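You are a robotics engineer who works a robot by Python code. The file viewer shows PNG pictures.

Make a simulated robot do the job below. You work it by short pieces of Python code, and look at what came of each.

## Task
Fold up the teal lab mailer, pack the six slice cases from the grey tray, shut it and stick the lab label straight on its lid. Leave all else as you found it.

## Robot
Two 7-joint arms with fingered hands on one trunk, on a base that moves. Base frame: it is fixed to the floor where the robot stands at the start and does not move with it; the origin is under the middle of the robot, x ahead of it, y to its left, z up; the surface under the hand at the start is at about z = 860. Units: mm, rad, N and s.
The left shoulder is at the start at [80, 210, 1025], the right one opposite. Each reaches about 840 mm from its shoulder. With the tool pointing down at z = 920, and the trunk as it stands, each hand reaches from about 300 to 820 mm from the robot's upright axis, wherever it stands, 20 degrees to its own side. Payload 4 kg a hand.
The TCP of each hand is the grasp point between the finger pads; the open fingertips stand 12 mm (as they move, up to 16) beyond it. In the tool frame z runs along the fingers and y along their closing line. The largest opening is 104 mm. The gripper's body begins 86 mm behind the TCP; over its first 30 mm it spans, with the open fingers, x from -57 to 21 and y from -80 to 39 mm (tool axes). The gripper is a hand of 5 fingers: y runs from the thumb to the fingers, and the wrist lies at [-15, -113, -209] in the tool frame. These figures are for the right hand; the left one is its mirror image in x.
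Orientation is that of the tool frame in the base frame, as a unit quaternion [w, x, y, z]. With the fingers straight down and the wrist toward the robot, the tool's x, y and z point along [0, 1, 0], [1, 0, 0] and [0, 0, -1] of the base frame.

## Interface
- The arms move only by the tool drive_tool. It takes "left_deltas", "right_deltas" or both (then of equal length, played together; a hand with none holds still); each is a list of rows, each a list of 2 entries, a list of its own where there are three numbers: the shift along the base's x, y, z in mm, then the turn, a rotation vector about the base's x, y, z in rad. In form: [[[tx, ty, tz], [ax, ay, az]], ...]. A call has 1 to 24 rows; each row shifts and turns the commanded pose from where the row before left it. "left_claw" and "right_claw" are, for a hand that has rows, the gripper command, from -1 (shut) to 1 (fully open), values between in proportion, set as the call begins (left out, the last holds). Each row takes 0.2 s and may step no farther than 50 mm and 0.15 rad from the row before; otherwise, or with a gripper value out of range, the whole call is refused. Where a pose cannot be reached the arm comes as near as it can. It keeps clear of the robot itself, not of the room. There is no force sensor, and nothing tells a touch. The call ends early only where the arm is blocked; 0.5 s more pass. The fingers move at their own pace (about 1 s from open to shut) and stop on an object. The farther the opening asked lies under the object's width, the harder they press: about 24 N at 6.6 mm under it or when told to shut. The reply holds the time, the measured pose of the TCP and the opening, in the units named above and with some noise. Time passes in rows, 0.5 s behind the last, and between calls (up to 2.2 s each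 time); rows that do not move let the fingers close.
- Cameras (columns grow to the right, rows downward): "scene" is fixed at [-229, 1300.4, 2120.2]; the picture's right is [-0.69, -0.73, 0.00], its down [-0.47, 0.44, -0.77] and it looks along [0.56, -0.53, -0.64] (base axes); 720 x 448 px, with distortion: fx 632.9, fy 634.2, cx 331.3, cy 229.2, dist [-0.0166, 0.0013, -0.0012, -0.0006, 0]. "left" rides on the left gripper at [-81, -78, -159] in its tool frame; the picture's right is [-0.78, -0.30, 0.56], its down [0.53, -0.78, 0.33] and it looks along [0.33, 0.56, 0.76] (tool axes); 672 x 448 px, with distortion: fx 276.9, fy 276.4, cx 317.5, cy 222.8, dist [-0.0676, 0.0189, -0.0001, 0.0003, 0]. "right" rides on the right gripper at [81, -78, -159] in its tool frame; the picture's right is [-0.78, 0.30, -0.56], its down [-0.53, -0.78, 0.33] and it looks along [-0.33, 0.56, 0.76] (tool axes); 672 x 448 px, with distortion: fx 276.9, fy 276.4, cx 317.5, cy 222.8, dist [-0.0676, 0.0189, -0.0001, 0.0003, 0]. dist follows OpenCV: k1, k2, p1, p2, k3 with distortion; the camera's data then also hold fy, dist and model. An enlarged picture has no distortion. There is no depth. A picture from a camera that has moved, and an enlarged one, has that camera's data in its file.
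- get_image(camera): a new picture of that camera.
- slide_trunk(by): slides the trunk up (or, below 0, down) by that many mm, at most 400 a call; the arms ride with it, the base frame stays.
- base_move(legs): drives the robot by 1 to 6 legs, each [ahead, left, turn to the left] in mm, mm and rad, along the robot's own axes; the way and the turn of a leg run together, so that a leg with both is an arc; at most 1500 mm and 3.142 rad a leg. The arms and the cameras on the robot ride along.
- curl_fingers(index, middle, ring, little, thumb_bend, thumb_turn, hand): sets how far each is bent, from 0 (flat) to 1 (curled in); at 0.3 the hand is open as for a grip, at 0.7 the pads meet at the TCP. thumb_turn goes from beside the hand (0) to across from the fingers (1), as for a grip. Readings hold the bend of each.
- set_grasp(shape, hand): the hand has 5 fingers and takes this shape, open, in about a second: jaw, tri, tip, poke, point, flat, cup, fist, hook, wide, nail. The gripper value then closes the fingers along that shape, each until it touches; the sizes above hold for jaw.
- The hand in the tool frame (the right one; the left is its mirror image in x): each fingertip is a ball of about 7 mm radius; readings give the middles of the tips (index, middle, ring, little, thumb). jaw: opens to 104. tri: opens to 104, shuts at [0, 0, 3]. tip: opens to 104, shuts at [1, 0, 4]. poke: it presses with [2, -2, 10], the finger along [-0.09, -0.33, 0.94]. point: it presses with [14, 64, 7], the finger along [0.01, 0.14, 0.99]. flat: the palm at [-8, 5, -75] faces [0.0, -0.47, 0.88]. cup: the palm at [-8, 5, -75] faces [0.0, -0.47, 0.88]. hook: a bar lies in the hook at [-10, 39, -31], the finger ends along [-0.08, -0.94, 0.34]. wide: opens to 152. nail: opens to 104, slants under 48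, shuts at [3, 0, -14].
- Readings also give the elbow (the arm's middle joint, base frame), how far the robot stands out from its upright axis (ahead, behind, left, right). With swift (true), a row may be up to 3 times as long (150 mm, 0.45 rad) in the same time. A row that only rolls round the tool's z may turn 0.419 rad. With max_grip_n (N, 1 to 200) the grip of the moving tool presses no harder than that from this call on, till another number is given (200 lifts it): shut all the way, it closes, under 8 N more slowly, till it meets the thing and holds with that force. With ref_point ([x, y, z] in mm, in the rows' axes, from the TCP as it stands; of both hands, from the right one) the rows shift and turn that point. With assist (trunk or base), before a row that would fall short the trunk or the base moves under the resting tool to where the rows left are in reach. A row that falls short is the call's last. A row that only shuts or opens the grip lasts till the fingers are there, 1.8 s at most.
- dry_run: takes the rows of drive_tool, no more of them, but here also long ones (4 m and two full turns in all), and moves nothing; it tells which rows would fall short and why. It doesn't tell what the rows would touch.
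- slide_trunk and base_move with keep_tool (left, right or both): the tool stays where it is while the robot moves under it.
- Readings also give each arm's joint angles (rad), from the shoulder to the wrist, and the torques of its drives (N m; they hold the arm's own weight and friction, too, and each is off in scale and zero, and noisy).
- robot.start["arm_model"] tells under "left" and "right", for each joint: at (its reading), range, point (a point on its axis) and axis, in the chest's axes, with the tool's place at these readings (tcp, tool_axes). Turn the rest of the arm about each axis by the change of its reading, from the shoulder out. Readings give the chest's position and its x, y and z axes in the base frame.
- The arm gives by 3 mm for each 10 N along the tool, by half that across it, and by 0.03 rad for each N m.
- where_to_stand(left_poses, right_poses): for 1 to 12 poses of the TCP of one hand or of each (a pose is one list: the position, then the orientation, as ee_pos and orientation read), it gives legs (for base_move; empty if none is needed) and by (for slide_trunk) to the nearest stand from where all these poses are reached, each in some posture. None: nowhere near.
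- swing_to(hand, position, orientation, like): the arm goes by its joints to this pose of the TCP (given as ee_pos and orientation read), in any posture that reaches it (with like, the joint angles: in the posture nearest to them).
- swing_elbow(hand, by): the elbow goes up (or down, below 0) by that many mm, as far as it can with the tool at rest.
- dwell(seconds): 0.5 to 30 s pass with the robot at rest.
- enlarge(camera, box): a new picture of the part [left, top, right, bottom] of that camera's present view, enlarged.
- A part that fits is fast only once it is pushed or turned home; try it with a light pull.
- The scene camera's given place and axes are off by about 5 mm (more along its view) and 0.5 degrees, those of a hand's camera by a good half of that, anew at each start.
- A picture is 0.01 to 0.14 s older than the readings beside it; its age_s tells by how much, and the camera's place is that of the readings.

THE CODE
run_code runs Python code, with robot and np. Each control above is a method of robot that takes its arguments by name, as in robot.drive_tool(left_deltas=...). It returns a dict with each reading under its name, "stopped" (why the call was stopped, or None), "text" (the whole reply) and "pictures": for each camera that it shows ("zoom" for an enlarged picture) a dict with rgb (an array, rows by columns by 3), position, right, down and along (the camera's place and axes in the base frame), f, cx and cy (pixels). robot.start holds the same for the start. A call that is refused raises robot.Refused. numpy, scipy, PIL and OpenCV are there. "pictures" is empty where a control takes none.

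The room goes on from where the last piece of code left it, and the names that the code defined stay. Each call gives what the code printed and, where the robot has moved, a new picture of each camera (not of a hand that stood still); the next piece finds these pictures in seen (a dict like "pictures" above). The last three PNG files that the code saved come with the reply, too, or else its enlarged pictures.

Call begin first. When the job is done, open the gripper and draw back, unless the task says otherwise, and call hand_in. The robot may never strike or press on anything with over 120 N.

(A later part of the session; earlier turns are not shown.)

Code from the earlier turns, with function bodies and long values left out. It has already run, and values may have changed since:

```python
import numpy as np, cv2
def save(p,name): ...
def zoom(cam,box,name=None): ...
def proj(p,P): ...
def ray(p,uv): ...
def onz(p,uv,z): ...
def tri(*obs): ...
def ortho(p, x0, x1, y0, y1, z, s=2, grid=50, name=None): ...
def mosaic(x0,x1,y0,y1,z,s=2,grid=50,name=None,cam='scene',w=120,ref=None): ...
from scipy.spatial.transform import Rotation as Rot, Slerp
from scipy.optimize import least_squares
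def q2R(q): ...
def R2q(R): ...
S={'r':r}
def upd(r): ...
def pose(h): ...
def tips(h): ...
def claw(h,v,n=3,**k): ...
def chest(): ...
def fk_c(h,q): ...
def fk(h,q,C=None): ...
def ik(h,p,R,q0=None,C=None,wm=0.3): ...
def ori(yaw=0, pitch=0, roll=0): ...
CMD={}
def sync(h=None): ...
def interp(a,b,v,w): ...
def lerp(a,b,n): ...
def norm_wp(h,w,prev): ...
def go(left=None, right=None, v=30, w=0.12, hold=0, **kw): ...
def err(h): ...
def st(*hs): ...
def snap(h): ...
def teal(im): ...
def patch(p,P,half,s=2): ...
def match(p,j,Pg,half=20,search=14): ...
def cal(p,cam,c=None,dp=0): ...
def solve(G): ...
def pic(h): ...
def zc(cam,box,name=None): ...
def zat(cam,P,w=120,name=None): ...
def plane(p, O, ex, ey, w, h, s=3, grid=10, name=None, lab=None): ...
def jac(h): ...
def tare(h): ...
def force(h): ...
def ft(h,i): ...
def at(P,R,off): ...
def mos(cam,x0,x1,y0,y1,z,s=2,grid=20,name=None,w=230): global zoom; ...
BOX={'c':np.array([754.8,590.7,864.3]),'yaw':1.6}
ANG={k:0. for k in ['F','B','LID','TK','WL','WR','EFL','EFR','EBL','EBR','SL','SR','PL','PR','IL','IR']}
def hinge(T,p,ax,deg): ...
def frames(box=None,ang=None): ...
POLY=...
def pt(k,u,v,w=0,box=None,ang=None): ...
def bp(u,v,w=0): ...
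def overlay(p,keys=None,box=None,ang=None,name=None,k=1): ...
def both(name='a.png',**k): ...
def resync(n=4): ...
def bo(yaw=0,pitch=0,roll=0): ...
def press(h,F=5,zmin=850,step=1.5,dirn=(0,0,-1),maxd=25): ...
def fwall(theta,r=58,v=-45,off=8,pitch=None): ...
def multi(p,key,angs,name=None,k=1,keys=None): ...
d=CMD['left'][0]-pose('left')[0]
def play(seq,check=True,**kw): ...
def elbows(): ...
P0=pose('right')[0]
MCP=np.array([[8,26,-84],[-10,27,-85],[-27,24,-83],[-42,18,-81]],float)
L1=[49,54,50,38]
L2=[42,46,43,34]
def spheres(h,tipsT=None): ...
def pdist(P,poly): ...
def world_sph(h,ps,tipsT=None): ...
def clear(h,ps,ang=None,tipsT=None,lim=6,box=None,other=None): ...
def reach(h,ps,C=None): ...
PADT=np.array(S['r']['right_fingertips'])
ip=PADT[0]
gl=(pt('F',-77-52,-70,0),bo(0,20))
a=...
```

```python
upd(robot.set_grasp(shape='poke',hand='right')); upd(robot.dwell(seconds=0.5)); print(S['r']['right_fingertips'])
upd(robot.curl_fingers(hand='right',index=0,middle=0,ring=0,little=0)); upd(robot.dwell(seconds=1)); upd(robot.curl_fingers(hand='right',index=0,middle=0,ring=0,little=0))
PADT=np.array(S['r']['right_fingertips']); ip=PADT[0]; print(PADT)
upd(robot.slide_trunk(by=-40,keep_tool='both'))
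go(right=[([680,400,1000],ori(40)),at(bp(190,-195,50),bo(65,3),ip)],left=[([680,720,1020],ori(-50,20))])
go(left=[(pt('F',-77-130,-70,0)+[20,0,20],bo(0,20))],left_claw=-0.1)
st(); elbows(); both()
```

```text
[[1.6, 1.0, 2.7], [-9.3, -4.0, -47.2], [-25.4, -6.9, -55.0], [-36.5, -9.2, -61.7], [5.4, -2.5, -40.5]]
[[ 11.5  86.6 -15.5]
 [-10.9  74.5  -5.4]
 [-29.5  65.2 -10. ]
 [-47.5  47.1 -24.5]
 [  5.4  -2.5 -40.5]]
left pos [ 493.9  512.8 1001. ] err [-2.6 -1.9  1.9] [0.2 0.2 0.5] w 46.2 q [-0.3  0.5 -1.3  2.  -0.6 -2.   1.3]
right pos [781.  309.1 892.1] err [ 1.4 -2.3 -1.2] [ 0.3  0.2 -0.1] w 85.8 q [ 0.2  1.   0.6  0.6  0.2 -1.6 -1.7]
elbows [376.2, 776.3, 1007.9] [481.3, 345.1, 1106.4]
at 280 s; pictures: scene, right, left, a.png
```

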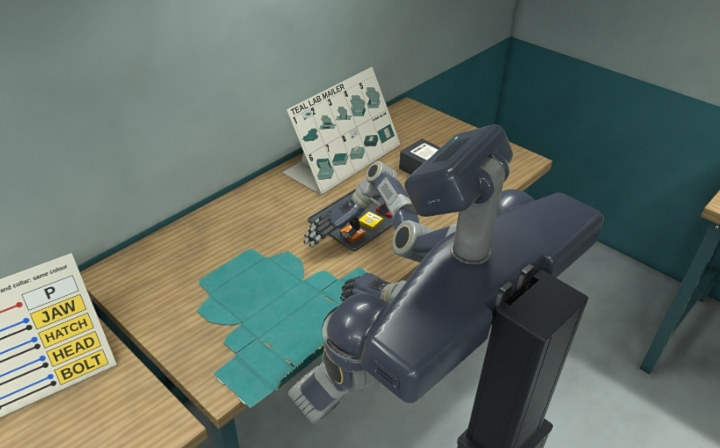

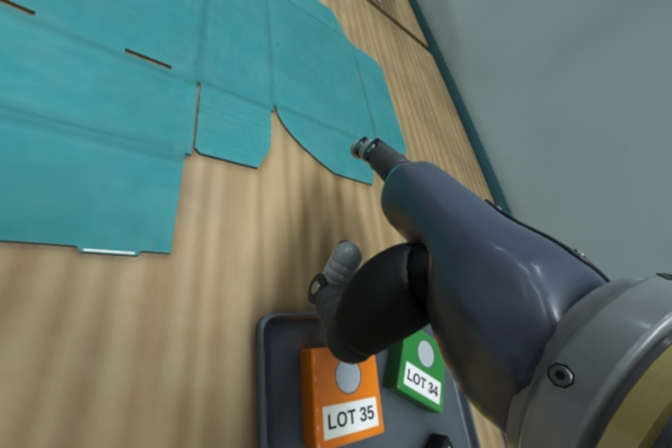

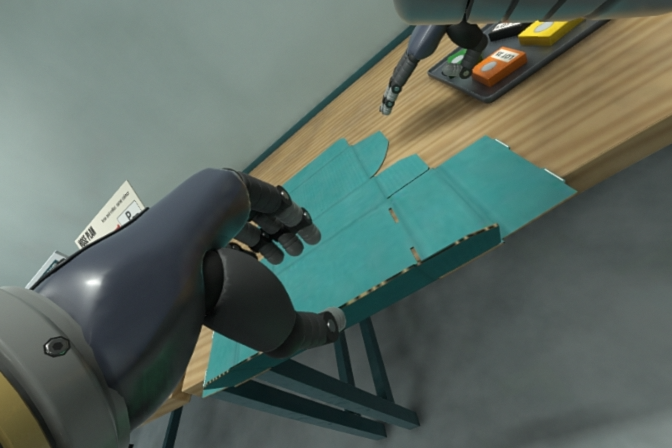

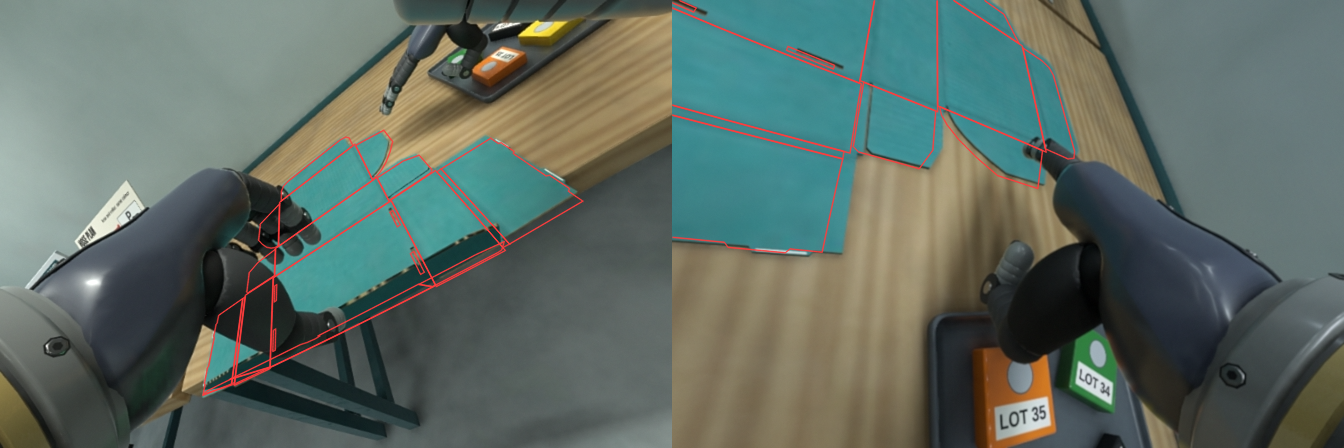

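```python
def samp(img,uv): return cv2.remap(img,uv[...,0].astype(np.float32),uv[...,1].astype(np.float32),cv2.INTER_LINEAR,borderValue=np.nan)
def handmask(p,hs=('left','right')):
    H,W=p['rgb'].shape[:2]; m=np.zeros((H,W),np.uint8)
    for h in hs:
        Wd,r,tag=world_sph(h,pose(h))
        e=np.array(S['r'][h+'_elbow']); w=pose(h)[0]+pose(h)[1].apply([15 if h=='left' else -15,-113,-209])
        Wd=np.r_[Wd,np.linspace(w,e,10)]; r=np.r_[r,[55]*10]; tag=tag+['arm']*10
        for c,rr,t in zip(Wd,r,tag):
            d=c-p['position']; z=d@p['along']
            if z<25 or np.linalg.norm(d)>2.3*z or np.linalg.norm(d)<rr+30: continue
            u=proj(p,c); cv2.circle(m,(int(u[0]),int(u[1])),int((rr+3)*p['f']/z),1,-1)
    return m>0
def edgefit(ps,edges,params=('x','y','yaw'),search=(12,6,3),verbose=True,mode='teal'):
    # edges: list of (panel,(u0,v0),(u1,v1)); teal lies on the left of the way from 0 to 1 when seen from the inner face
    def state(x):
        box=dict(BOX); box['c']=BOX['c'].copy(); ang={}
        for k,val in zip(params,x):
            if k in 'xyz': box['c']['xyz'.index(k)]+=val
            elif k=='yaw': box['yaw']=BOX['yaw']+val
            else: ang[k]=ANG[k]+val
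        return box,ang
    K=[];Q=[];D=[]
    for k,a,b in edges:
        a=np.array(a,float);b=np.array(b,float);L=np.linalg.norm(b-a)
        for t in np.linspace(0,1,max(3,int(L/5))+2)[1:-1]: K.append(k);Q.append(np.r_[a+(b-a)*t,0.7,1]);D.append(np.r_[(b-a)/L,0,0])
    Q=np.array(Q);D=np.array(D);K=np.array(K); N=np.c_[D[:,1],-D[:,0],0*D[:,:2]]
    def W(x,Q):
        F=frames(*state(x)); out=np.zeros((len(Q),3))
        for k in set(K): out[K==k]=(Q[K==k]@F[k].T)[:,:3]
        return out
    x=np.zeros(len(params))
    Ts=[cv2.GaussianBlur(teal(p['rgb']),(0,0),0.8) for p in ps]; Ms=[handmask(p) for p in ps]
    for se in search:
        obs=[]
        for p,T,M in zip(ps,Ts,Ms):
            P=W(x,Q); d=P-p['position']; z=d@p['along']; ok=(z>20)&(np.linalg.norm(d,axis=1)<2*z)
            uv=proj(p,P); t=proj(p,W(x,Q+D))-uv; t/=np.linalg.norm(t,axis=1)[:,None]+1e-9; n=np.c_[-t[:,1],t[:,0]]
            n*=np.sign(((proj(p,W(x,Q+N))-uv)*n).sum(1))[:,None]
            s=np.arange(-se-1.5,se+1.6,0.5); pr=samp(T,uv[:,None]+s[None,:,None]*n[:,None]); mk=samp(M.astype(np.float32),uv[:,None]+s[None,:,None]*n[:,None])
            g=pr[:,:-6]-pr[:,6:]; ok&=np.isfinite(pr).all(1)&(np.nan_to_num(mk,nan=1).max(1)<0.1); g=np.nan_to_num(g); i=g.argmax(1); ok&=g.max(1)>0.1
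            obs.append((p,ok,uv+s[i+3][:,None]*n,n))
        f=lambda x:np.concatenate([((proj(p,W(x,Q))-tg)*n).sum(1)[ok] for p,ok,tg,n in obs]+[x*0.01])
        sol=least_squares(f,x,loss='cauchy',f_scale=1.0); x=sol.x
    box,ang=state(x)
    if verbose: print('fit',[int(o[1].sum()) for o in obs],'med %.2f'%np.median(np.abs(sol.fun)),box['c'],'%.2f'%box['yaw'],{k:round(v,1) for k,v in ang.items()})
    return box,ang
def outline(k,idx=None):
    P=POLY[k][0]; A=np.array(P,float); area=np.sum(A[:,0]*np.roll(A[:,1],-1)-A[:,1]*np.roll(A[:,0],-1)); out=[]
    for i in (range(len(P)-1) if idx is None else idx):
        a,b=P[i],P[(i+1)%len(P)]; out.append((k,a,b) if area>0 else (k,b,a))
    return out
def slots():
    out=[]
    for P in POLY['base'][1:]:
        for i in range(4): out.append(('base',P[(i+1)%4],P[i]))
    return out
EFLAT=outline('IL')+outline('IR')+outline('WL')+outline('WR')+outline('TK')+outline('EBL',[2,3,4])+outline('EBR',[2,3,4])
b,a=edgefit([pic('left'),pic('right')],EFLAT,search=(16,8,3)); b,a=edgefit([pic('left'),pic('right')],EFLAT,params=('x','y','z','yaw'),search=(16,8,3)); BOX.update(b)
r=upd(robot.curl_fingers(hand='right',index=0,middle=0,ring=0,little=0)); print(r['right_fingertips'],r['right_bend'])
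both()
```

```text
fit [198, 149] med 0.50 [615.7 585.8 863.3] 2.29 {}
fit [198, 148] med 0.52 [615.2 585.5 864.2] 2.33 {}
[[11.8, 96.6, -25.1], [-11.9, 106.2, -20.0], [-32.1, 98.3, -24.6], [-54.2, 75.2, -36.3], [5.4, -2.5, -40.5]] [0.0, 0.0, 0.0, 0.0, 1.0, 1.0]
at 281 s; pictures: scene, a.png
```

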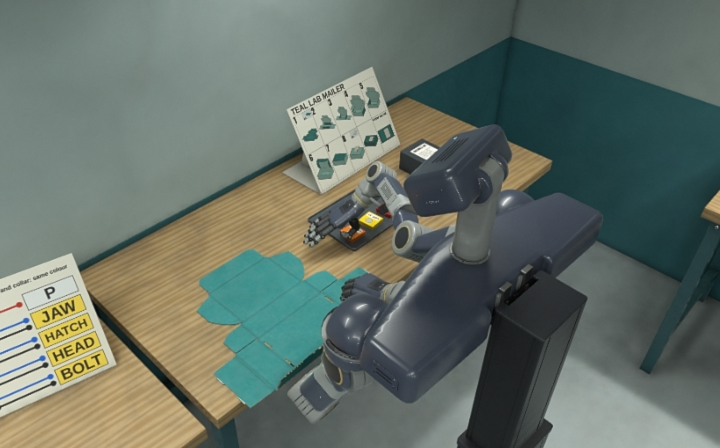

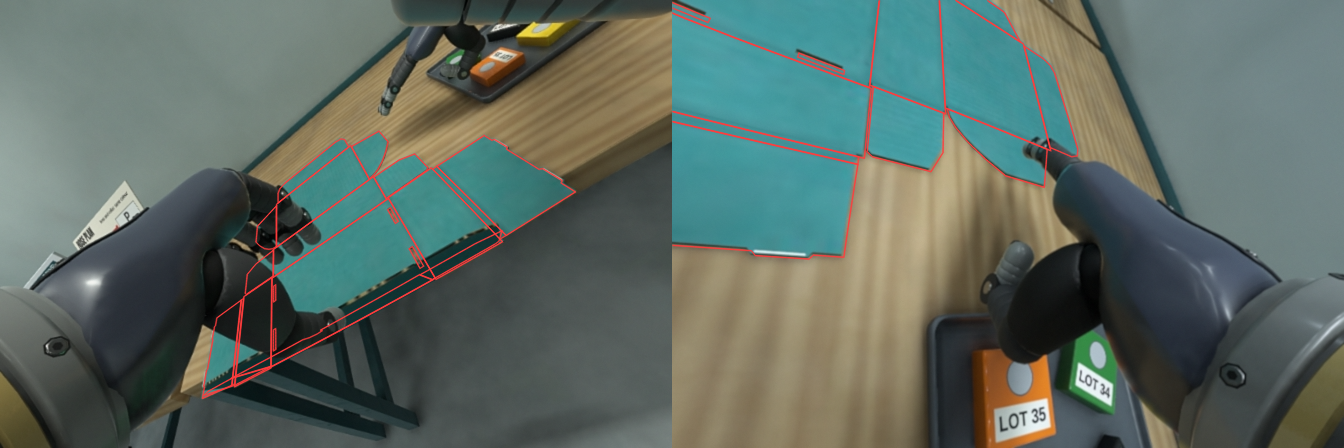

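```python
BOX['c'][2]=863.5; ANG['F']=67
PADT=np.array(S['r']['right_fingertips']); ip=PADT[0]
G0=(pt('F',-77-48,-75,0),bo(0,22))
go(left=[(pt('F',-77-100,-75,0),G0[1]),G0],right=[at(bp(195,-190,30),bo(63,3),ip)],v=15)
claw('left',-1,6,max_grip_n=10); print(S['r']['left_gripper_width'],S['r']['left_fingertips'])
Rr=Rot.from_rotvec(np.radians(-9)*np.array([np.cos(np.radians(BOX['yaw'])),np.sin(np.radians(BOX['yaw'])),0])); piv=bp(0,118)
go(left=[(piv+Rr.apply(G0[0]-piv)+[0,0,4],Rr*G0[1])],v=5,w=0.03,hold=2)
st('left')
```

```text
0.7 [[-6.0, 7.3, 2.3], [11.3, 6.1, 3.9], [28.3, 4.7, 0.0], [41.7, 5.9, -13.0], [0.6, -7.2, 2.3]]
left pos [518.8 516.2 944.1] err [-3.4  0.2  2.8] [0.1 0.2 0.2] w 0.8 q [ 0.   0.1 -1.3  1.9 -0.9 -1.5  1.3]
at 289 s; pictures: scene, right, left
```

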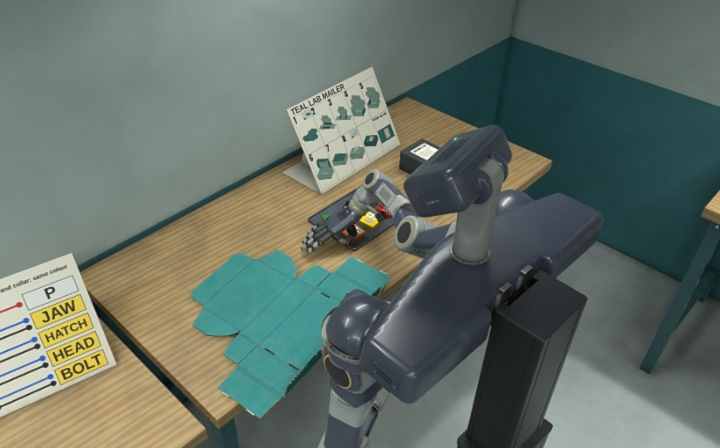

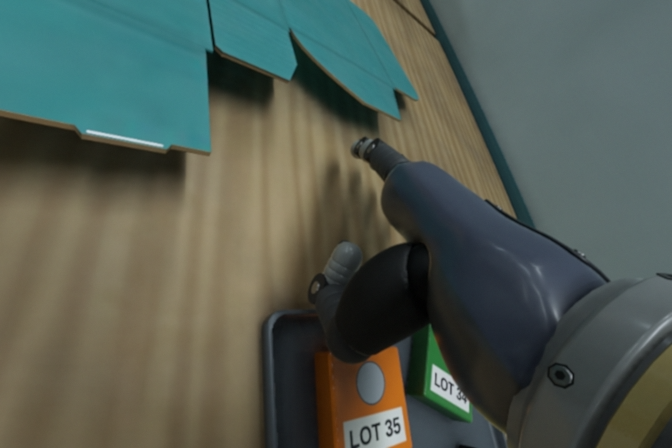

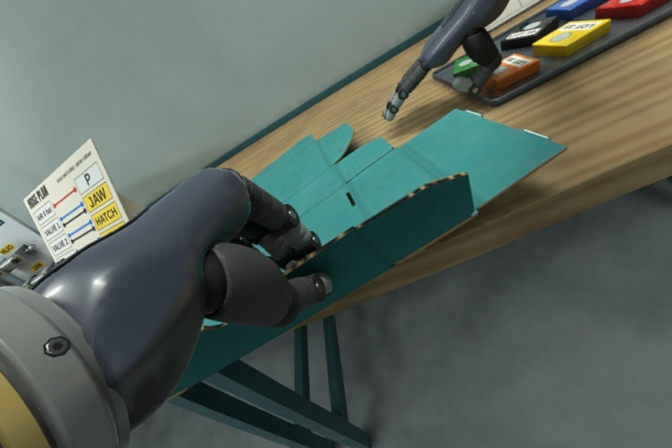

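```python
def ptfit(obs,params,base=None,verbose=True):
    # obs: (picture,(panel,u,v),(px,py))
    b0=dict(base or BOX); b0.setdefault('tilt',[0,0])
    def state(x):
        box=dict(b0); box['c']=b0['c'].copy(); box['tilt']=list(b0['tilt']); ang={}
        for k,val in zip(params,x):
            if k in ('x','y','z'): box['c']['xyz'.index(k)]+=val
            elif k=='yaw': box['yaw']=b0['yaw']+val
            elif k in('rx','ry'): box['tilt'][k=='ry']+=val
            else: ang[k]=ANG[k]+val
        return box,ang
    def f(x):
        box,ang=state(x); F=frames(box,ang)
        return np.concatenate([proj(p,(F[m[0]]@np.array([m[1],m[2],0,1.]))[:3])-uv for p,m,uv in obs]+[x*0.01])
    s=least_squares(f,np.zeros(len(params)),loss='soft_l1',f_scale=2); box,ang=state(s.x)
    if verbose: print('ptfit res',np.round(np.linalg.norm(s.fun[:2*len(obs)].reshape(-1,2),axis=1),1),box['c'],'yaw %.1f'%box['yaw'],np.round(box['tilt'],1),{k:round(v,1) for k,v in ang.items()})
    return box,ang
pl=pic('left');pr=pic('right');ps=pic('scene')
b,a=ptfit([(pr,('IR',71.3,-266),(210,154)),(pr,('WR',269,-169.3),(399,119)),(pr,('EBR',131,-187.5),(290,80)),(pl,('IR',-71.3,-266),(566,147)),(pl,('IR',71.3,-266),(457,109)),(pl,('EFR',-131,-187.5),(468,174)),(ps,('IL',71.3,266),(219,390)),(ps,('IL',-71.3,266),(259,418)),(ps,('WL',269,169.3),(193,322)),(ps,('WR',269,-169.3),(279,250))],['x','y','z','yaw','rx','ry','F','B','LID','SL'])
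print(pt('WR',215,-169,box=b,ang=a),pt('WR',269,-169,box=b,ang=a),pt('LID',200,-108,box=b,ang=a),tips('right'))
both(box=b,ang=a)
```

```text
ptfit res [1.1 1.3 0.2 0.2 2.7 0.7 2.3 2.1 2.8 2.1] [598.2 599.5 894.7] yaw 7.9 [-4.5  1.9] {'F': np.float64(67.2), 'B': np.float64(0.1), 'LID': np.float64(-0.8), 'SL': np.float64(-3.6)}
[834.6 462.2 900.5] [888.1 469.6 898.1] [811.2 520.4 896.3] [[819.1 402.5 892.7]
 [844.8 401.6 888.1]
 [859.7 385.7 892.2]
 [869.9 355.  902.7]
 [783.2 309.2 902.8]]
at 289 s; pictures: a.png
```

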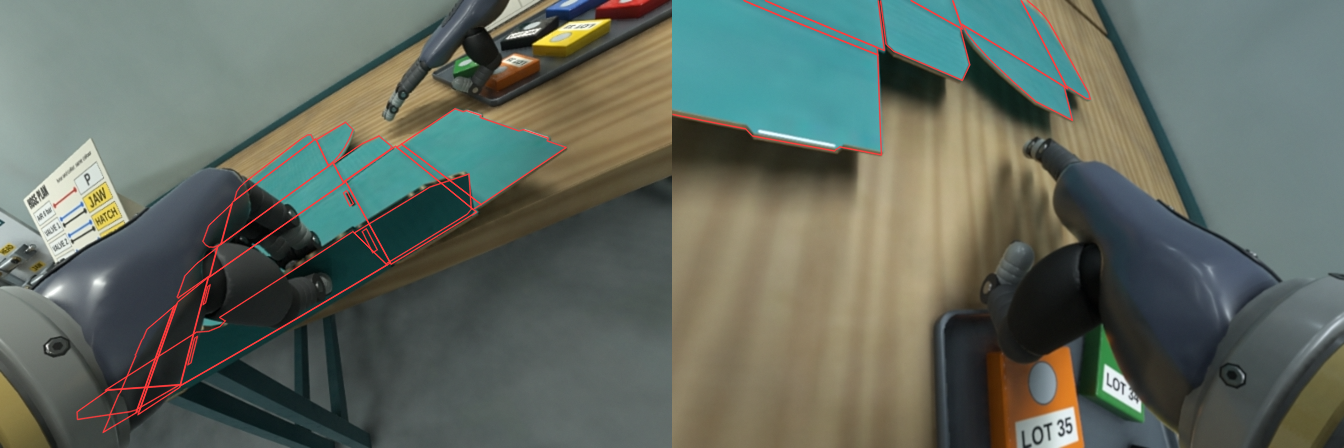

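```python
def rotabout(ps,piv,axis,deg,shift=(0,0,0)):
    R=Rot.from_rotvec(np.radians(deg)*np.array(axis,float)/np.linalg.norm(axis)); piv=np.array(piv,float)
    return (piv+R.apply(ps[0]-piv)+np.array(shift,float),R*ps[1])
g=rotabout(CMD['left'],CMD['left'][0],[0,0,1],-6.5,[15,0,0]); g=rotabout(g,g[0],[0,-1,0],4)
go(left=[g],v=5,w=0.03,hold=1)
e1=at([818,425,884],ori(63,3),ip); e2=at([822,450,877],ori(63,3),ip)
print(reach('right',e2))
go(right=[e1],v=10)
pl=pic('left');pr=pic('right');ps=pic('scene')
```

```text
0/0.48
at 291 s; pictures: scene, right, left
```

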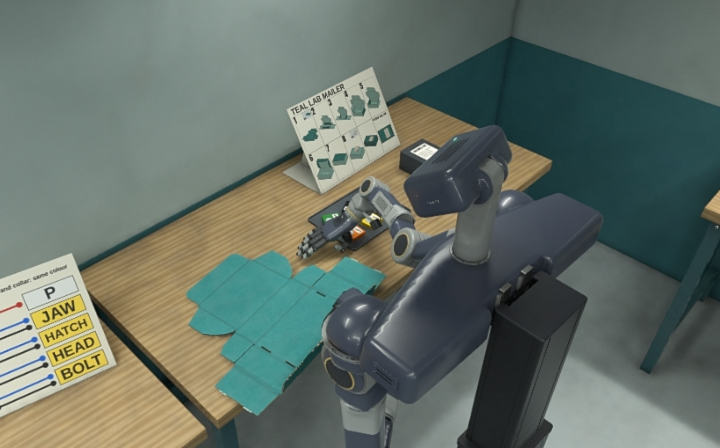

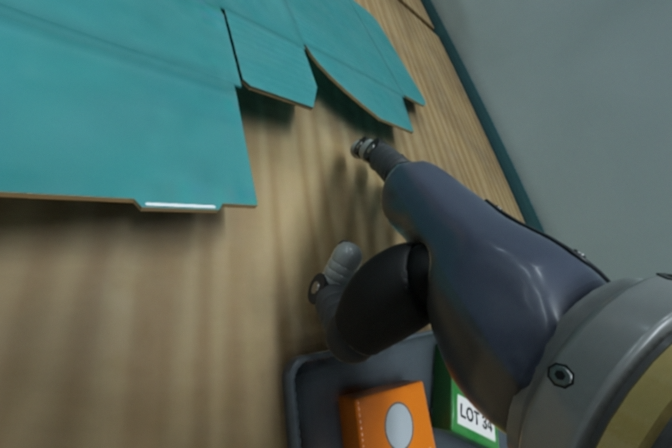

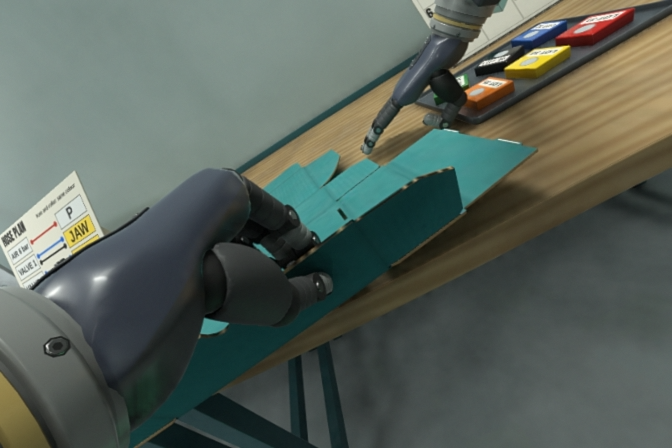

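```python
B1=b
b,a=ptfit([(pr,('IR',71.3,-266),(256,207)),(pr,('WR',269,-169.3),(412,131)),(pr,('EBR',131,-187.5),(313,108)),(pl,('IR',-71.3,-266),(537,150)),(pl,('IR',71.3,-266),(435,129)),(pl,('EFR',-131,-187.5),(455,167)),(ps,('IL',71.3,266),(216,386)),(ps,('IL',-71.3,266),(257,415)),(ps,('WL',269,169.3),(190,322)),(ps,('WR',269,-169.3),(274,251))],['x','y','z','yaw','rx','ry','F','B','LID','SL'],base=B1)
print(pt('WR',215,-169,box=b,ang=a),pt('WR',269,-169,box=b,ang=a),pt('LID',200,-108,box=b,ang=a),tips('right'),tips('left'))
save(np.hstack([overlay(pl,box=b,ang=a),overlay(pr,box=b,ang=a)]),'a.png'); p=zc('scene',[170,230,400,430]); overlay(p,box=b,ang=a,name='b.png')
```

```text
ptfit res [0.6 0.8 0.2 0.6 1.9 0.6 2.4 0.8 3.4 2.3] [610.7 601.2 891.6] yaw 9.1 [-3.4  2. ] {'F': np.float64(70.8), 'B': np.float64(-0.7), 'LID': np.float64(0.4), 'SL': np.float64(-0.7)}
[849.9 468.7 893. ] [903.2 477.3 890.9] [825.3 526.5 890. ] [[819.5 425.2 883.2]
 [845.1 423.3 878.4]
 [859.5 406.9 882.5]
 [868.5 375.7 892.8]
 [780.2 333.2 893.3]] [[541.8 509.7 943.6]
 [540.6 526.6 940.6]
 [538.5 543.3 940.5]
 [536.6 559.6 950.8]
 [528.1 516.5 937.7]]
at 291 s; pictures: a.png, b.png
```

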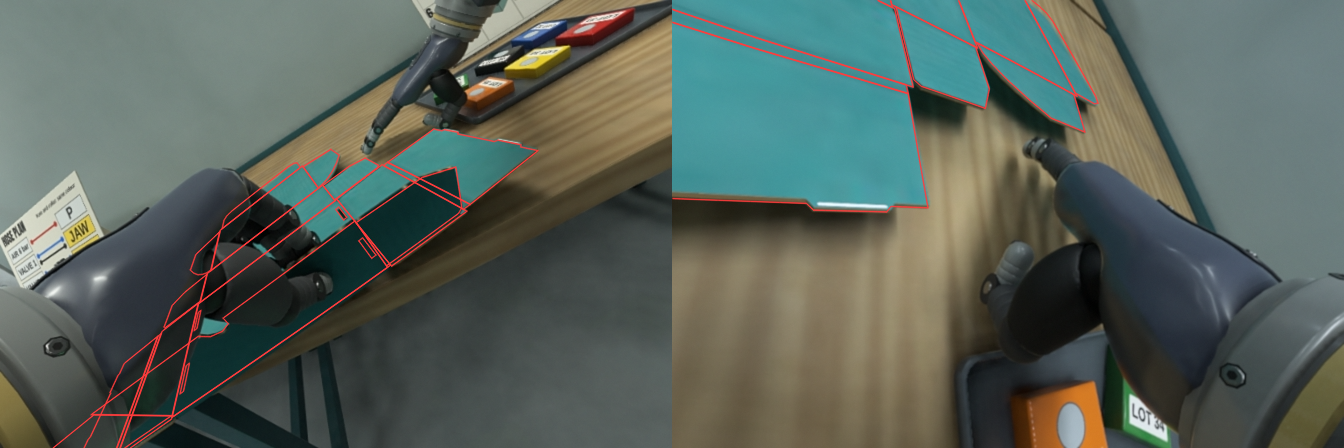

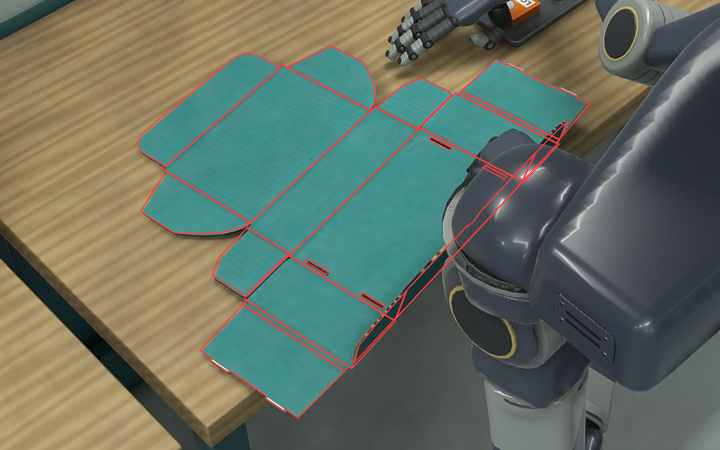

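```python
B2=b
go(left=[CMD['left'][0]+[-8,8,18]],v=6)
tg=pt('LID',200,-122,box=b); tg[2]=876; print(tg)
e1=at([825,445,877],ori(68,3),ip); e2=at(tg,ori(75,3),ip); print(reach('right',e2))
tare('right')
go(right=[e1,e2],v=8); print(force('right'),tips('right'))
zc('scene',[170,200,400,400],'a.png')
```

```text
[827.6 512.7 876. ]
5/0.00
right hand would fall short: row 11, 13 (row 11: joint 4 at its end (1 is at the shoulder); short by 8.0 mm and 0.017 rad; the last pose is in reach with the trunk moved by -50.0 mm; with assist the robot looks for a place from which the rows are in reach)
right fingertips at the last pose, as now bent (base frame): [[828.0, 513.0, 875.0], [853.0, 517.0, 871.0], [871.0, 504.0, 874.0], [886.0, 475.0, 885.0], [808.0, 415.0, 886.0]]
Traceback (most recent call last):
  File "code40", line 7, in <module>
    go(right=[e1,e2],v=8); print(force('right'),tips('right'))
    ~~^^^^^^^^^^^^^^^^^^^
  File "code9", line 43, in go
    return play(seq,**kw)
  File "code32", line 15, in play
    print(t); raise RuntimeError('dry run short')
              ^^^^^^^^^^^^^^^^^^^^^^^^^^^^^^^^^^^
RuntimeError: dry run short
at 293 s; pictures: scene, left
```

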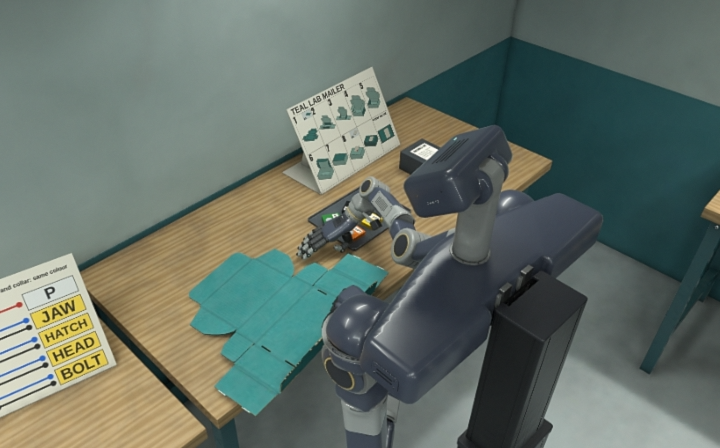

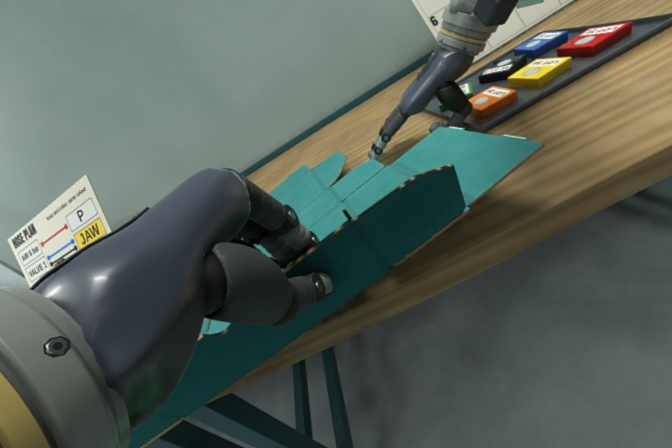

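```python
BOX0=dict(BOX)
pl=pic('left');pr=pic('right');ps=pic('scene')
b,a=ptfit([(pl,('IR',-71.3,-266),(542,143)),(pl,('IR',71.3,-266),(439,126)),(pl,('EFR',-131,-187.5),(453,163)),(pl,('WR',269,-169.3),(333,150)),(ps,('IL',71.3,266),(216,388)),(ps,('IL',-71.3,266),(256,416)),(ps,('WL',269,169.3),(190,322)),(ps,('WR',269,-169.3),(275,249))],['x','y','z','yaw','rx','ry','F'],base=B2)
print(pt('WR',215,-169,box=b,ang=a),pt('IR',71,-266,box=b,ang=a))
for yaw in (60,66,72):
  for u,v in ((200,-150),(200,-125),(225,-125)):
    tg=pt('LID',u,v,box=b); tg[2]=876; e=at(tg,ori(yaw,3),ip); print(yaw,u,v,tg,reach('right',e),clear('right',e,box=b,ang=a))
save(np.hstack([overlay(pl,box=b,ang=a),overlay(pr,box=b,ang=a)]),'a.png')
```

```text
ptfit res [1.2 1.7 0.5 2.6 2.8 0.9 3.9 2.2] [604.  606.1 904.4] yaw 8.3 [-5.9  3.7] {'F': np.float64(72.1)}
[841.7 470.9 907.7] [714.1 354.7 926.9]
60 200 -150 [824.  487.4 876. ] 0/0.62 table/midT:2
60 200 -125 [820.3 512.  876. ] 0/0.68 WR/idx2:-1 WR/idx1:-1 WR/mid1:-0 WR/mid2:-0 WR/ring1:2 WR/ring2:2 table/midT:2
60 225 -125 [844.9 515.6 876. ] 0/0.48 WR/mid1:-9 WR/idx1:-8 WR/idx2:-3 WR/mid2:-2 WR/ring2:1 WR/ring1:1 table/midT:2
66 200 -150 [824.  487.4 876. ] 0/0.42 table/midT:2
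66 200 -125 [820.3 512.  876. ] 0/0.49 WR/idx2:-2 WR/idx1:-2 WR/mid1:-1 WR/mid2:-1 WR/ring1:1 WR/ring2:1 table/midT:2
66 225 -125 [844.9 515.6 876. ] 0/0.21 WR/idx1:-8 WR/mid1:-8 WR/idx2:-3 WR/mid2:-2 WR/ring2:-0 WR/ring1:-0 table/midT:2
72 200 -150 [824.  487.4 876. ] 1/0.09 table/midT:2
72 200 -125 [820.3 512.  876. ] 0/0.23 WR/mid1:-3 WR/idx2:-2 WR/idx1:-2 WR/mid2:-1 WR/ring1:-1 WR/ring2:-1 table/midT:2
72 225 -125 [844.9 515.6 876. ] 9/0.00 WR/idx1:-8 WR/mid1:-8 WR/idx2:-4 WR/mid2:-2 WR/ring2:-2 WR/ring1:-2 table/midT:2
at 293 s; pictures: a.png
```

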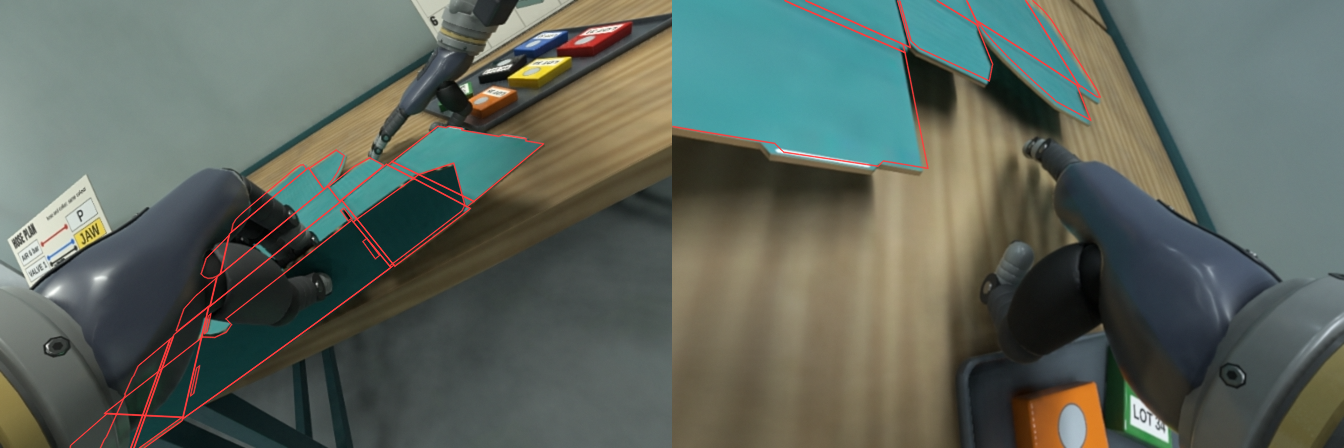

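```python
tg=pt('LID',205,-130,box=b); tg[2]=876
tare('right'); go(right=[at([822,450,877],ori(66,3),ip),at(tg,ori(68,3),ip)],v=8); print(force('right'),tips('right')[:2])
print(CMD['left'][0],G0[0])
tare('left')
go(left=[(np.r_[CMD['left'][0][:2],G0[0][2]+12],ori(4,22,0))],v=6,w=0.04); print(force('left'),force('right'))
zc('scene',[170,200,400,400],'a.png')
```

```text
[ 0.8  0.8 -0.3] [[827.  507.9 875.7]
 [852.6 508.1 871. ]]
[529.2 524.  959.3] [522.5 506.7 907.7]
[ 3.2  2.5 -0.7] [0.4 0.2 0.1]
at 298 s; pictures: scene, right, left, a.png
```

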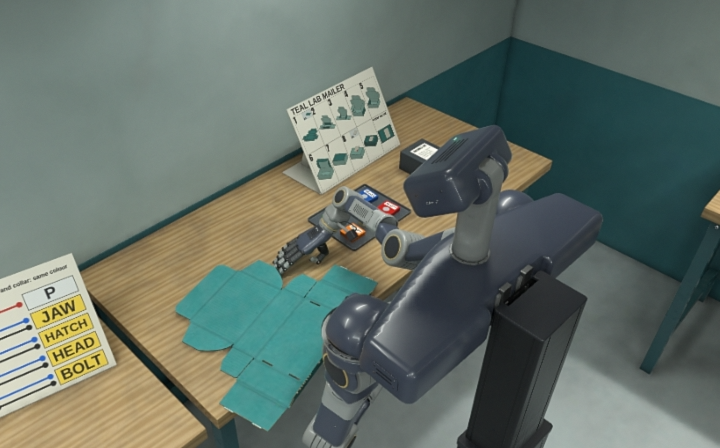

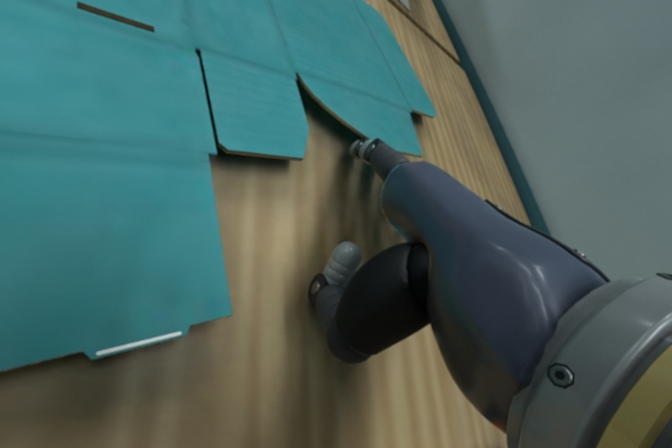

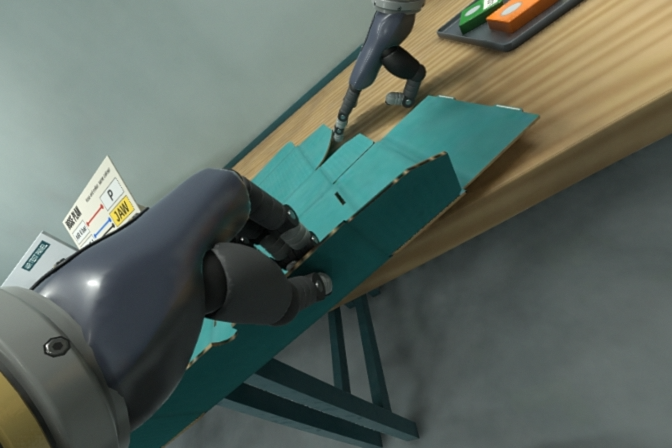

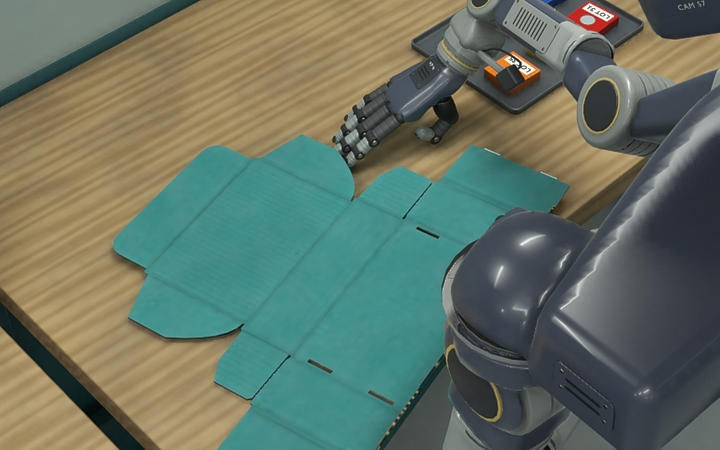

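```python
B3=b
pl=pic('left');pr=pic('right');ps=pic('scene')
b,a=ptfit([(pr,('IR',71.3,-266),(231,316)),(pr,('WR',269,-169.3),(422,155)),(pr,('EBR',131,-187.5),(304,159)),(pl,('IR',-71.3,-266),(538,116)),(pl,('IR',71.3,-266),(428,96)),(pl,('EFR',-131,-187.5),(447,152)),(ps,('IL',71.3,266),(220,402)),(ps,('IL',-71.3,266),(268,430)),(ps,('WL',269,169.3),(182,339)),(ps,('WR',269,-169.3),(259,260))],['x','y','z','yaw','rx','ry','F'],base=B3)
print(pt('WR',215,-169,box=b,ang=a),pt('IL',71,266,box=b,ang=a),pt('TK',362,0,box=b,ang=a))
print(S['r']['left_fingertips']); claw('left',-1,5,max_grip_n=200); print(S['r']['left_fingertips'],S['r']['left_gripper_width'])
zat('left',pose('left')[0],150,'a.png')
```

```text
ptfit res [1.4 1.1 0.7 3.4 1.9 1.4 2.7 1.5 1.6 0.6] [596.2 620.2 876.1] yaw 15.6 [-1.6 -1.5] {'F': np.float64(72.7)}
[848.5 515.2 886.4] [593.3 895.5 870.6] [944.8 717.5 885.6]
[[-5.3, 8.1, 3.1], [11.1, 5.2, 4.7], [27.0, 2.5, 0.3], [41.7, 5.9, -13.0], [0.6, -7.2, 2.3]]
[[-9.3, 5.9, 3.7], [11.0, 4.5, 4.8], [27.1, 1.1, -1.1], [41.7, 5.9, -13.0], [-2.9, -5.6, 3.1]] 0.0
at 299 s; pictures: scene, a.png
```

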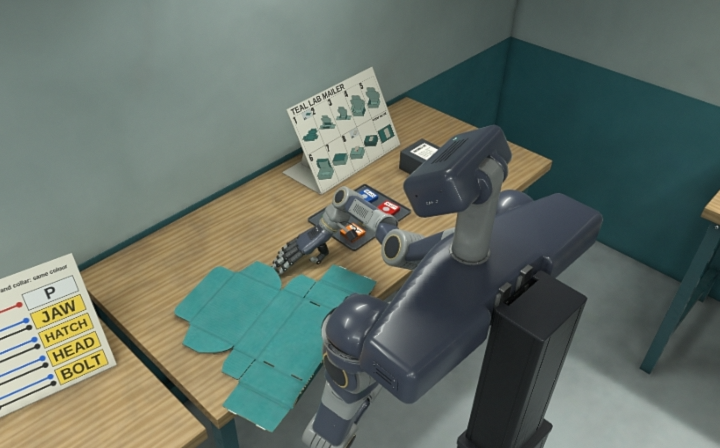

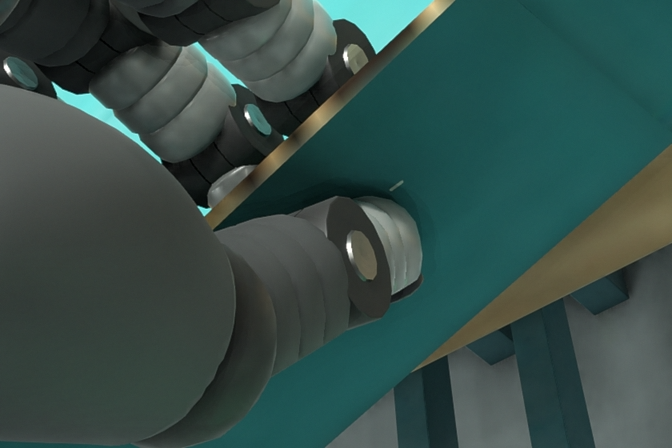

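```python
claw('left',-1,2,max_grip_n=8)
go(left=[(CMD['left'][0]+[0,0,-8],CMD['left'][1])],v=4)
claw('left',-0.2,5)
go(left=[CMD['left'][0]+[-14,-2,50],([560,600,1010],ori(-10,10))],v=15)
upd(robot.set_grasp(shape='poke',hand='left')); upd(robot.dwell(seconds=1)); print(S['r']['left_fingertips'])
pl=pic('left');pr=pic('right');ps=pic('scene')
```

```text
[[-1.9, 0.0, 2.4], [9.7, -4.3, -46.9], [24.8, -7.2, -54.7], [36.8, -7.8, -62.3], [-5.6, -2.8, -41.4]]
at 309 s; pictures: scene, left
```

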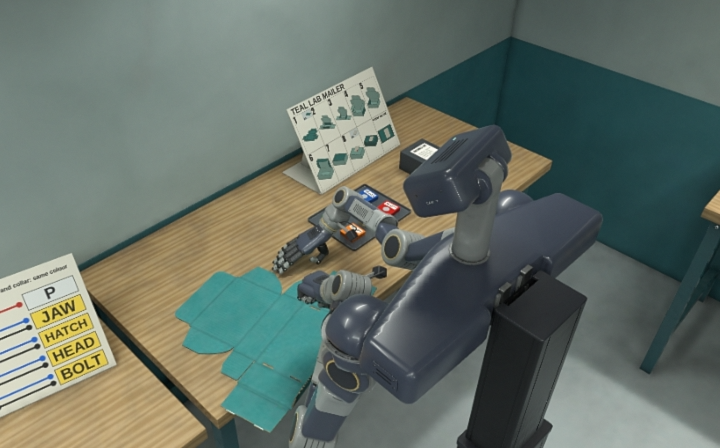

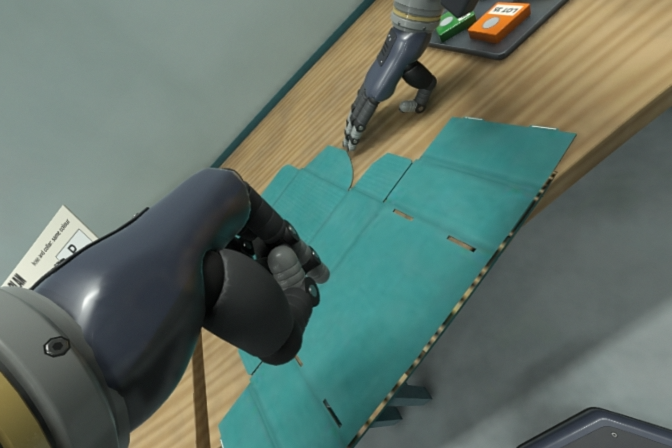

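```python
zat('left',tips('right')[1],90,'a.png'); zat('scene',tips('right')[1],90,'b.png'); zat('right',tips('right')[0],120,'c.png')
```

```text
at 309 s; pictures: a.png, b.png, c.png
```

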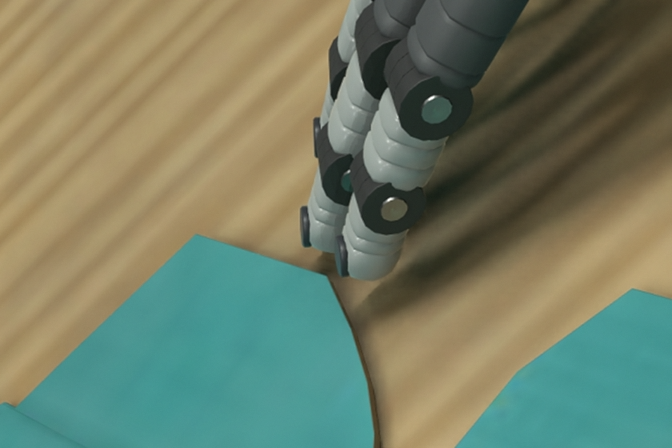

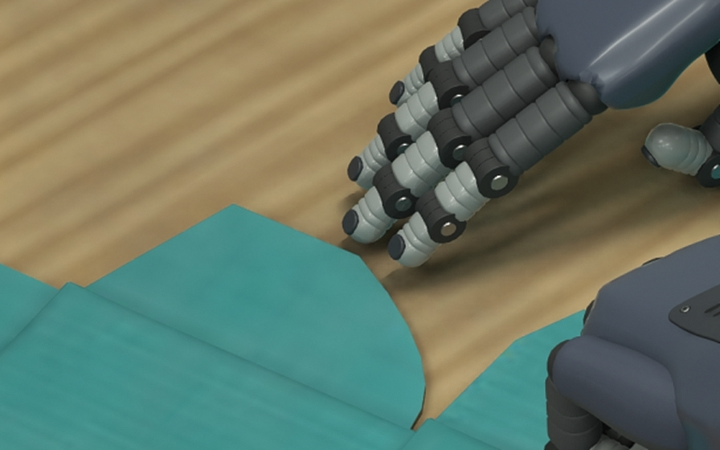

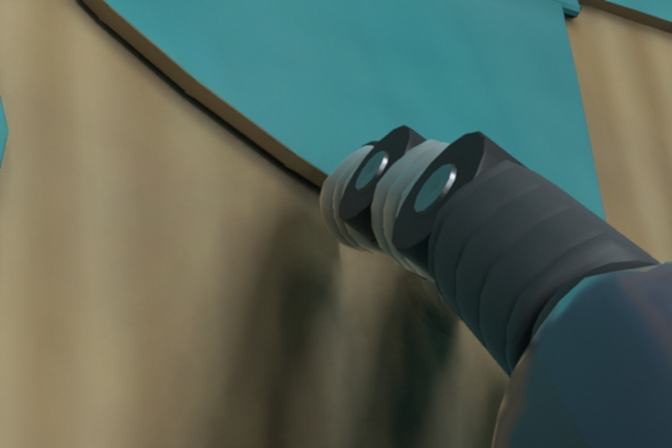

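```python
BOX.update(c=np.array([594,621,863.5]),yaw=17.); BOX.pop('tilt',None); ANG['F']=68
go(right=[CMD['right'][0]+[-10,-25,20],([700,380,1010],ori(40,3))],v=20)
go(left=[([680,720,1030],ori(-50,0))])
b,a=edgefit([pic('left'),pic('right'),zc('scene',[160,240,400,440])],EFLAT,params=('x','y','z','yaw'),search=(20,10,3)); BOX.update(b); BOX['c'][2]=863.5
both()
def book(beta):
    # the blank with the back wall flat on the table and the floor raised by beta
    R=Rot.from_euler('z',BOX['yaw'],degrees=True); piv=bp(77,0)
    return dict(c=piv+R.apply(Rot.from_euler('y',beta,degrees=True).apply([-77,0,0])),yaw=BOX['yaw'],tilt=[0,beta]),{'B':beta}
pk=ft('left',0); hl=at(bp(108,20,7.5),bo(-118),pk); print(reach('left',hl))
for be in (0,15,30,45,55,62):
    bx,an=book(be); e=at(pt('base',-58,-30,-8,box=bx),bo(15,np.interp(be,[0,40],[20,8])),PADT[1])
    print(be,e[0],reach('right',e),'R:',clear('right',e,box=bx,ang=an,other=world_sph('left',hl)),' L:',clear('left',hl,box=bx,ang=an,lim=15))
```

```text
fit [190, 216, 155] med 0.49 [592.  620.5 864.9] 16.47 {}
0/0.66
0 [459.4 536.9 800.4] 0/0.53 R: base/ring2:-7 base/ring3:-7 F/ring2:-7 F/ring3:-7 base/mid2:-6 base/mid3:-6 F/mid2:-6  L: B/idxT:-0 table/idxT:2 B/idx3:8 table/idx3:10
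15 [458.4 535.6 843.1] 0/0.52 R: base/ring2:-3 base/ring3:-3 F/ring2:-3 F/ring3:-3 base/mid2:-3 base/mid3:-3 F/mid2:-3  L: B/idxT:-0 table/idxT:2 B/idx3:8 table/idx3:10
30 [466.5 537.  884.2] 0/0.39 R: base/ringT:-1 base/ring3:-0 F/ring2:0 F/ring3:0 base/ring2:0 base/mid2:1 base/mid3:1  L: B/idxT:-0 table/idxT:2 B/idx3:8 table/idx3:10
45 [483.8 541.6 918.7] 0/0.33 R: base/ringT:-0 base/midT:1 base/ring3:2 base/mid3:3 F/ring3:4 F/ring2:4 base/ring2:4  L: B/idxT:-0 table/idxT:2 B/idx3:8 table/idx3:10
55 [500.2 546.5 934.9] 0/0.33 R: base/midT:1 base/ringT:1 base/mid3:4 base/ring3:4 F/ring3:6  L: B/idxT:-0 table/idxT:2 B/idx3:8 table/idx3:10
62 [513.2 550.3 944.4] 0/0.35 R: base/midT:0 base/ringT:1 base/mid3:5 base/ring3:6  L: B/idxT:-0 table/idxT:2 EFL/cam:2 F/cam:7 B/idx3:8 table/idx3:10
at 314 s; pictures: scene, right, left, a.png
```

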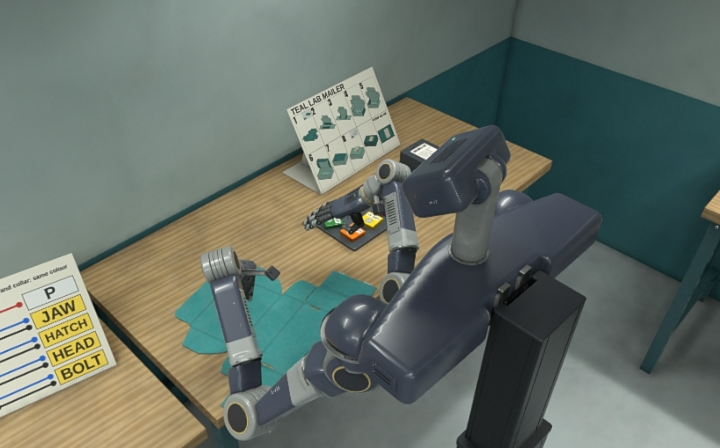

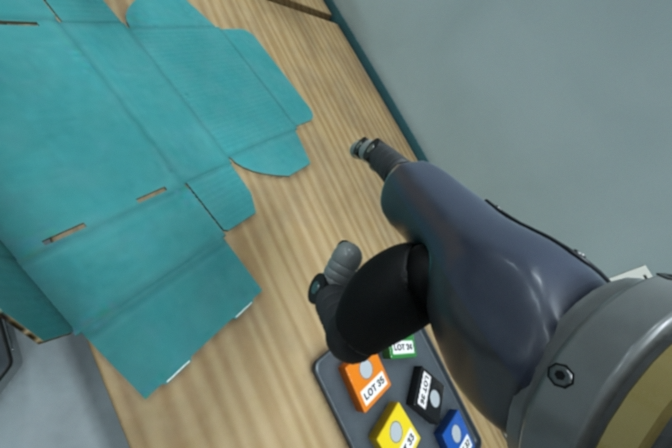

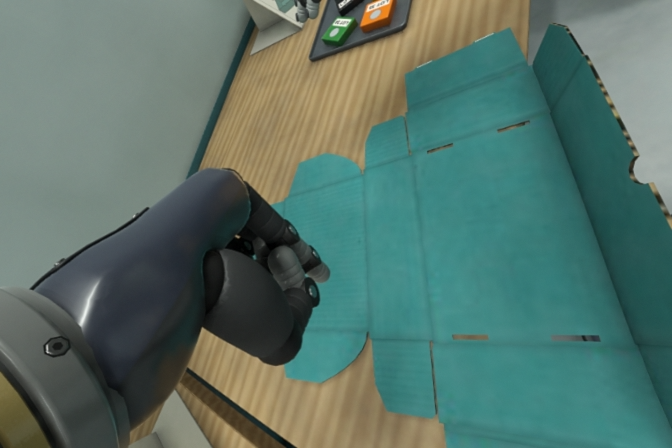

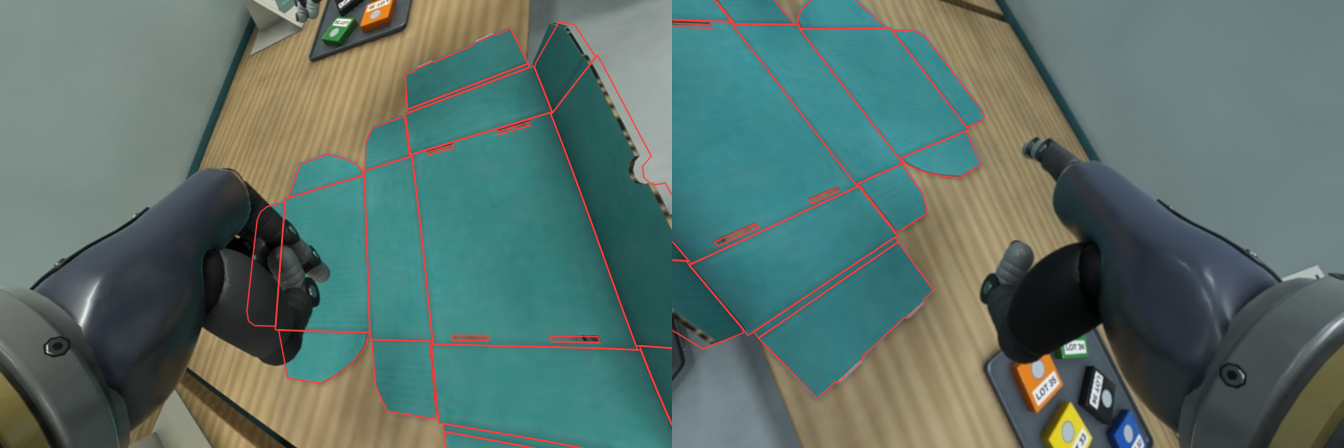

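```python
ANG['F']=75
_ws=world_sph
def arm_sph(h):
    p,R=pose(h); w=p+R.apply([15 if h=='left' else -15,-113,-209]); e=np.array(S['r'][h+'_elbow']); return np.linspace(w,e,8)
def armclear(h,ang=None,box=None):
    W=arm_sph(h); F=frames(box,ang); out=[]
    for k in POLY:
        Pl=(np.c_[W,np.ones(len(W))]@np.linalg.inv(F[k]).T)[:,:3]; out.append((round(float((pdist(Pl,POLY[k][0])-50).min())),k))
    return sorted(out)[:2]
hl=at(bp(108,20,7.5),bo(-118),pk)
go(left=[(hl[0]+[0,0,60],hl[1])])
upd(robot.swing_elbow(hand='left',by=120)); elbows()
go(left=[hl[0]+[0,0,6]],v=15); press('left',8,step=2)
print(armclear('left',book(55)[1],book(55)[0]))
mp=PADT[1]
go(right=[([560,420,1010],ori(20,10)),at(bp(-140,-30,110),bo(15,20),mp)])
go(right=[at(bp(-140,-30,-24),bo(15,20),mp)],v=20); elbows()
go(right=[at(bp(-60,-30,-24),bo(15,20),mp)],v=15); print(tips('right')[:3])
```

```text
elbows [485.1, 951.4, 1203.2] [421.9, 448.3, 1047.9]
left press 12 cmd [693.1 670.3 868. ] F [ 1.6  0.3 -9.2] tips z [870.7 920.1 928.  935.6 914.6]
[(59, 'EFL'), (71, 'F')]
elbows [482.4, 929.8, 1166.9] [15.9, 279.8, 1094.2]
[[523.5 589.7 838.7]
 [545.6 575.3 837.4]
 [547.9 552.9 840.1]]
at 330 s; pictures: scene, right, left
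```

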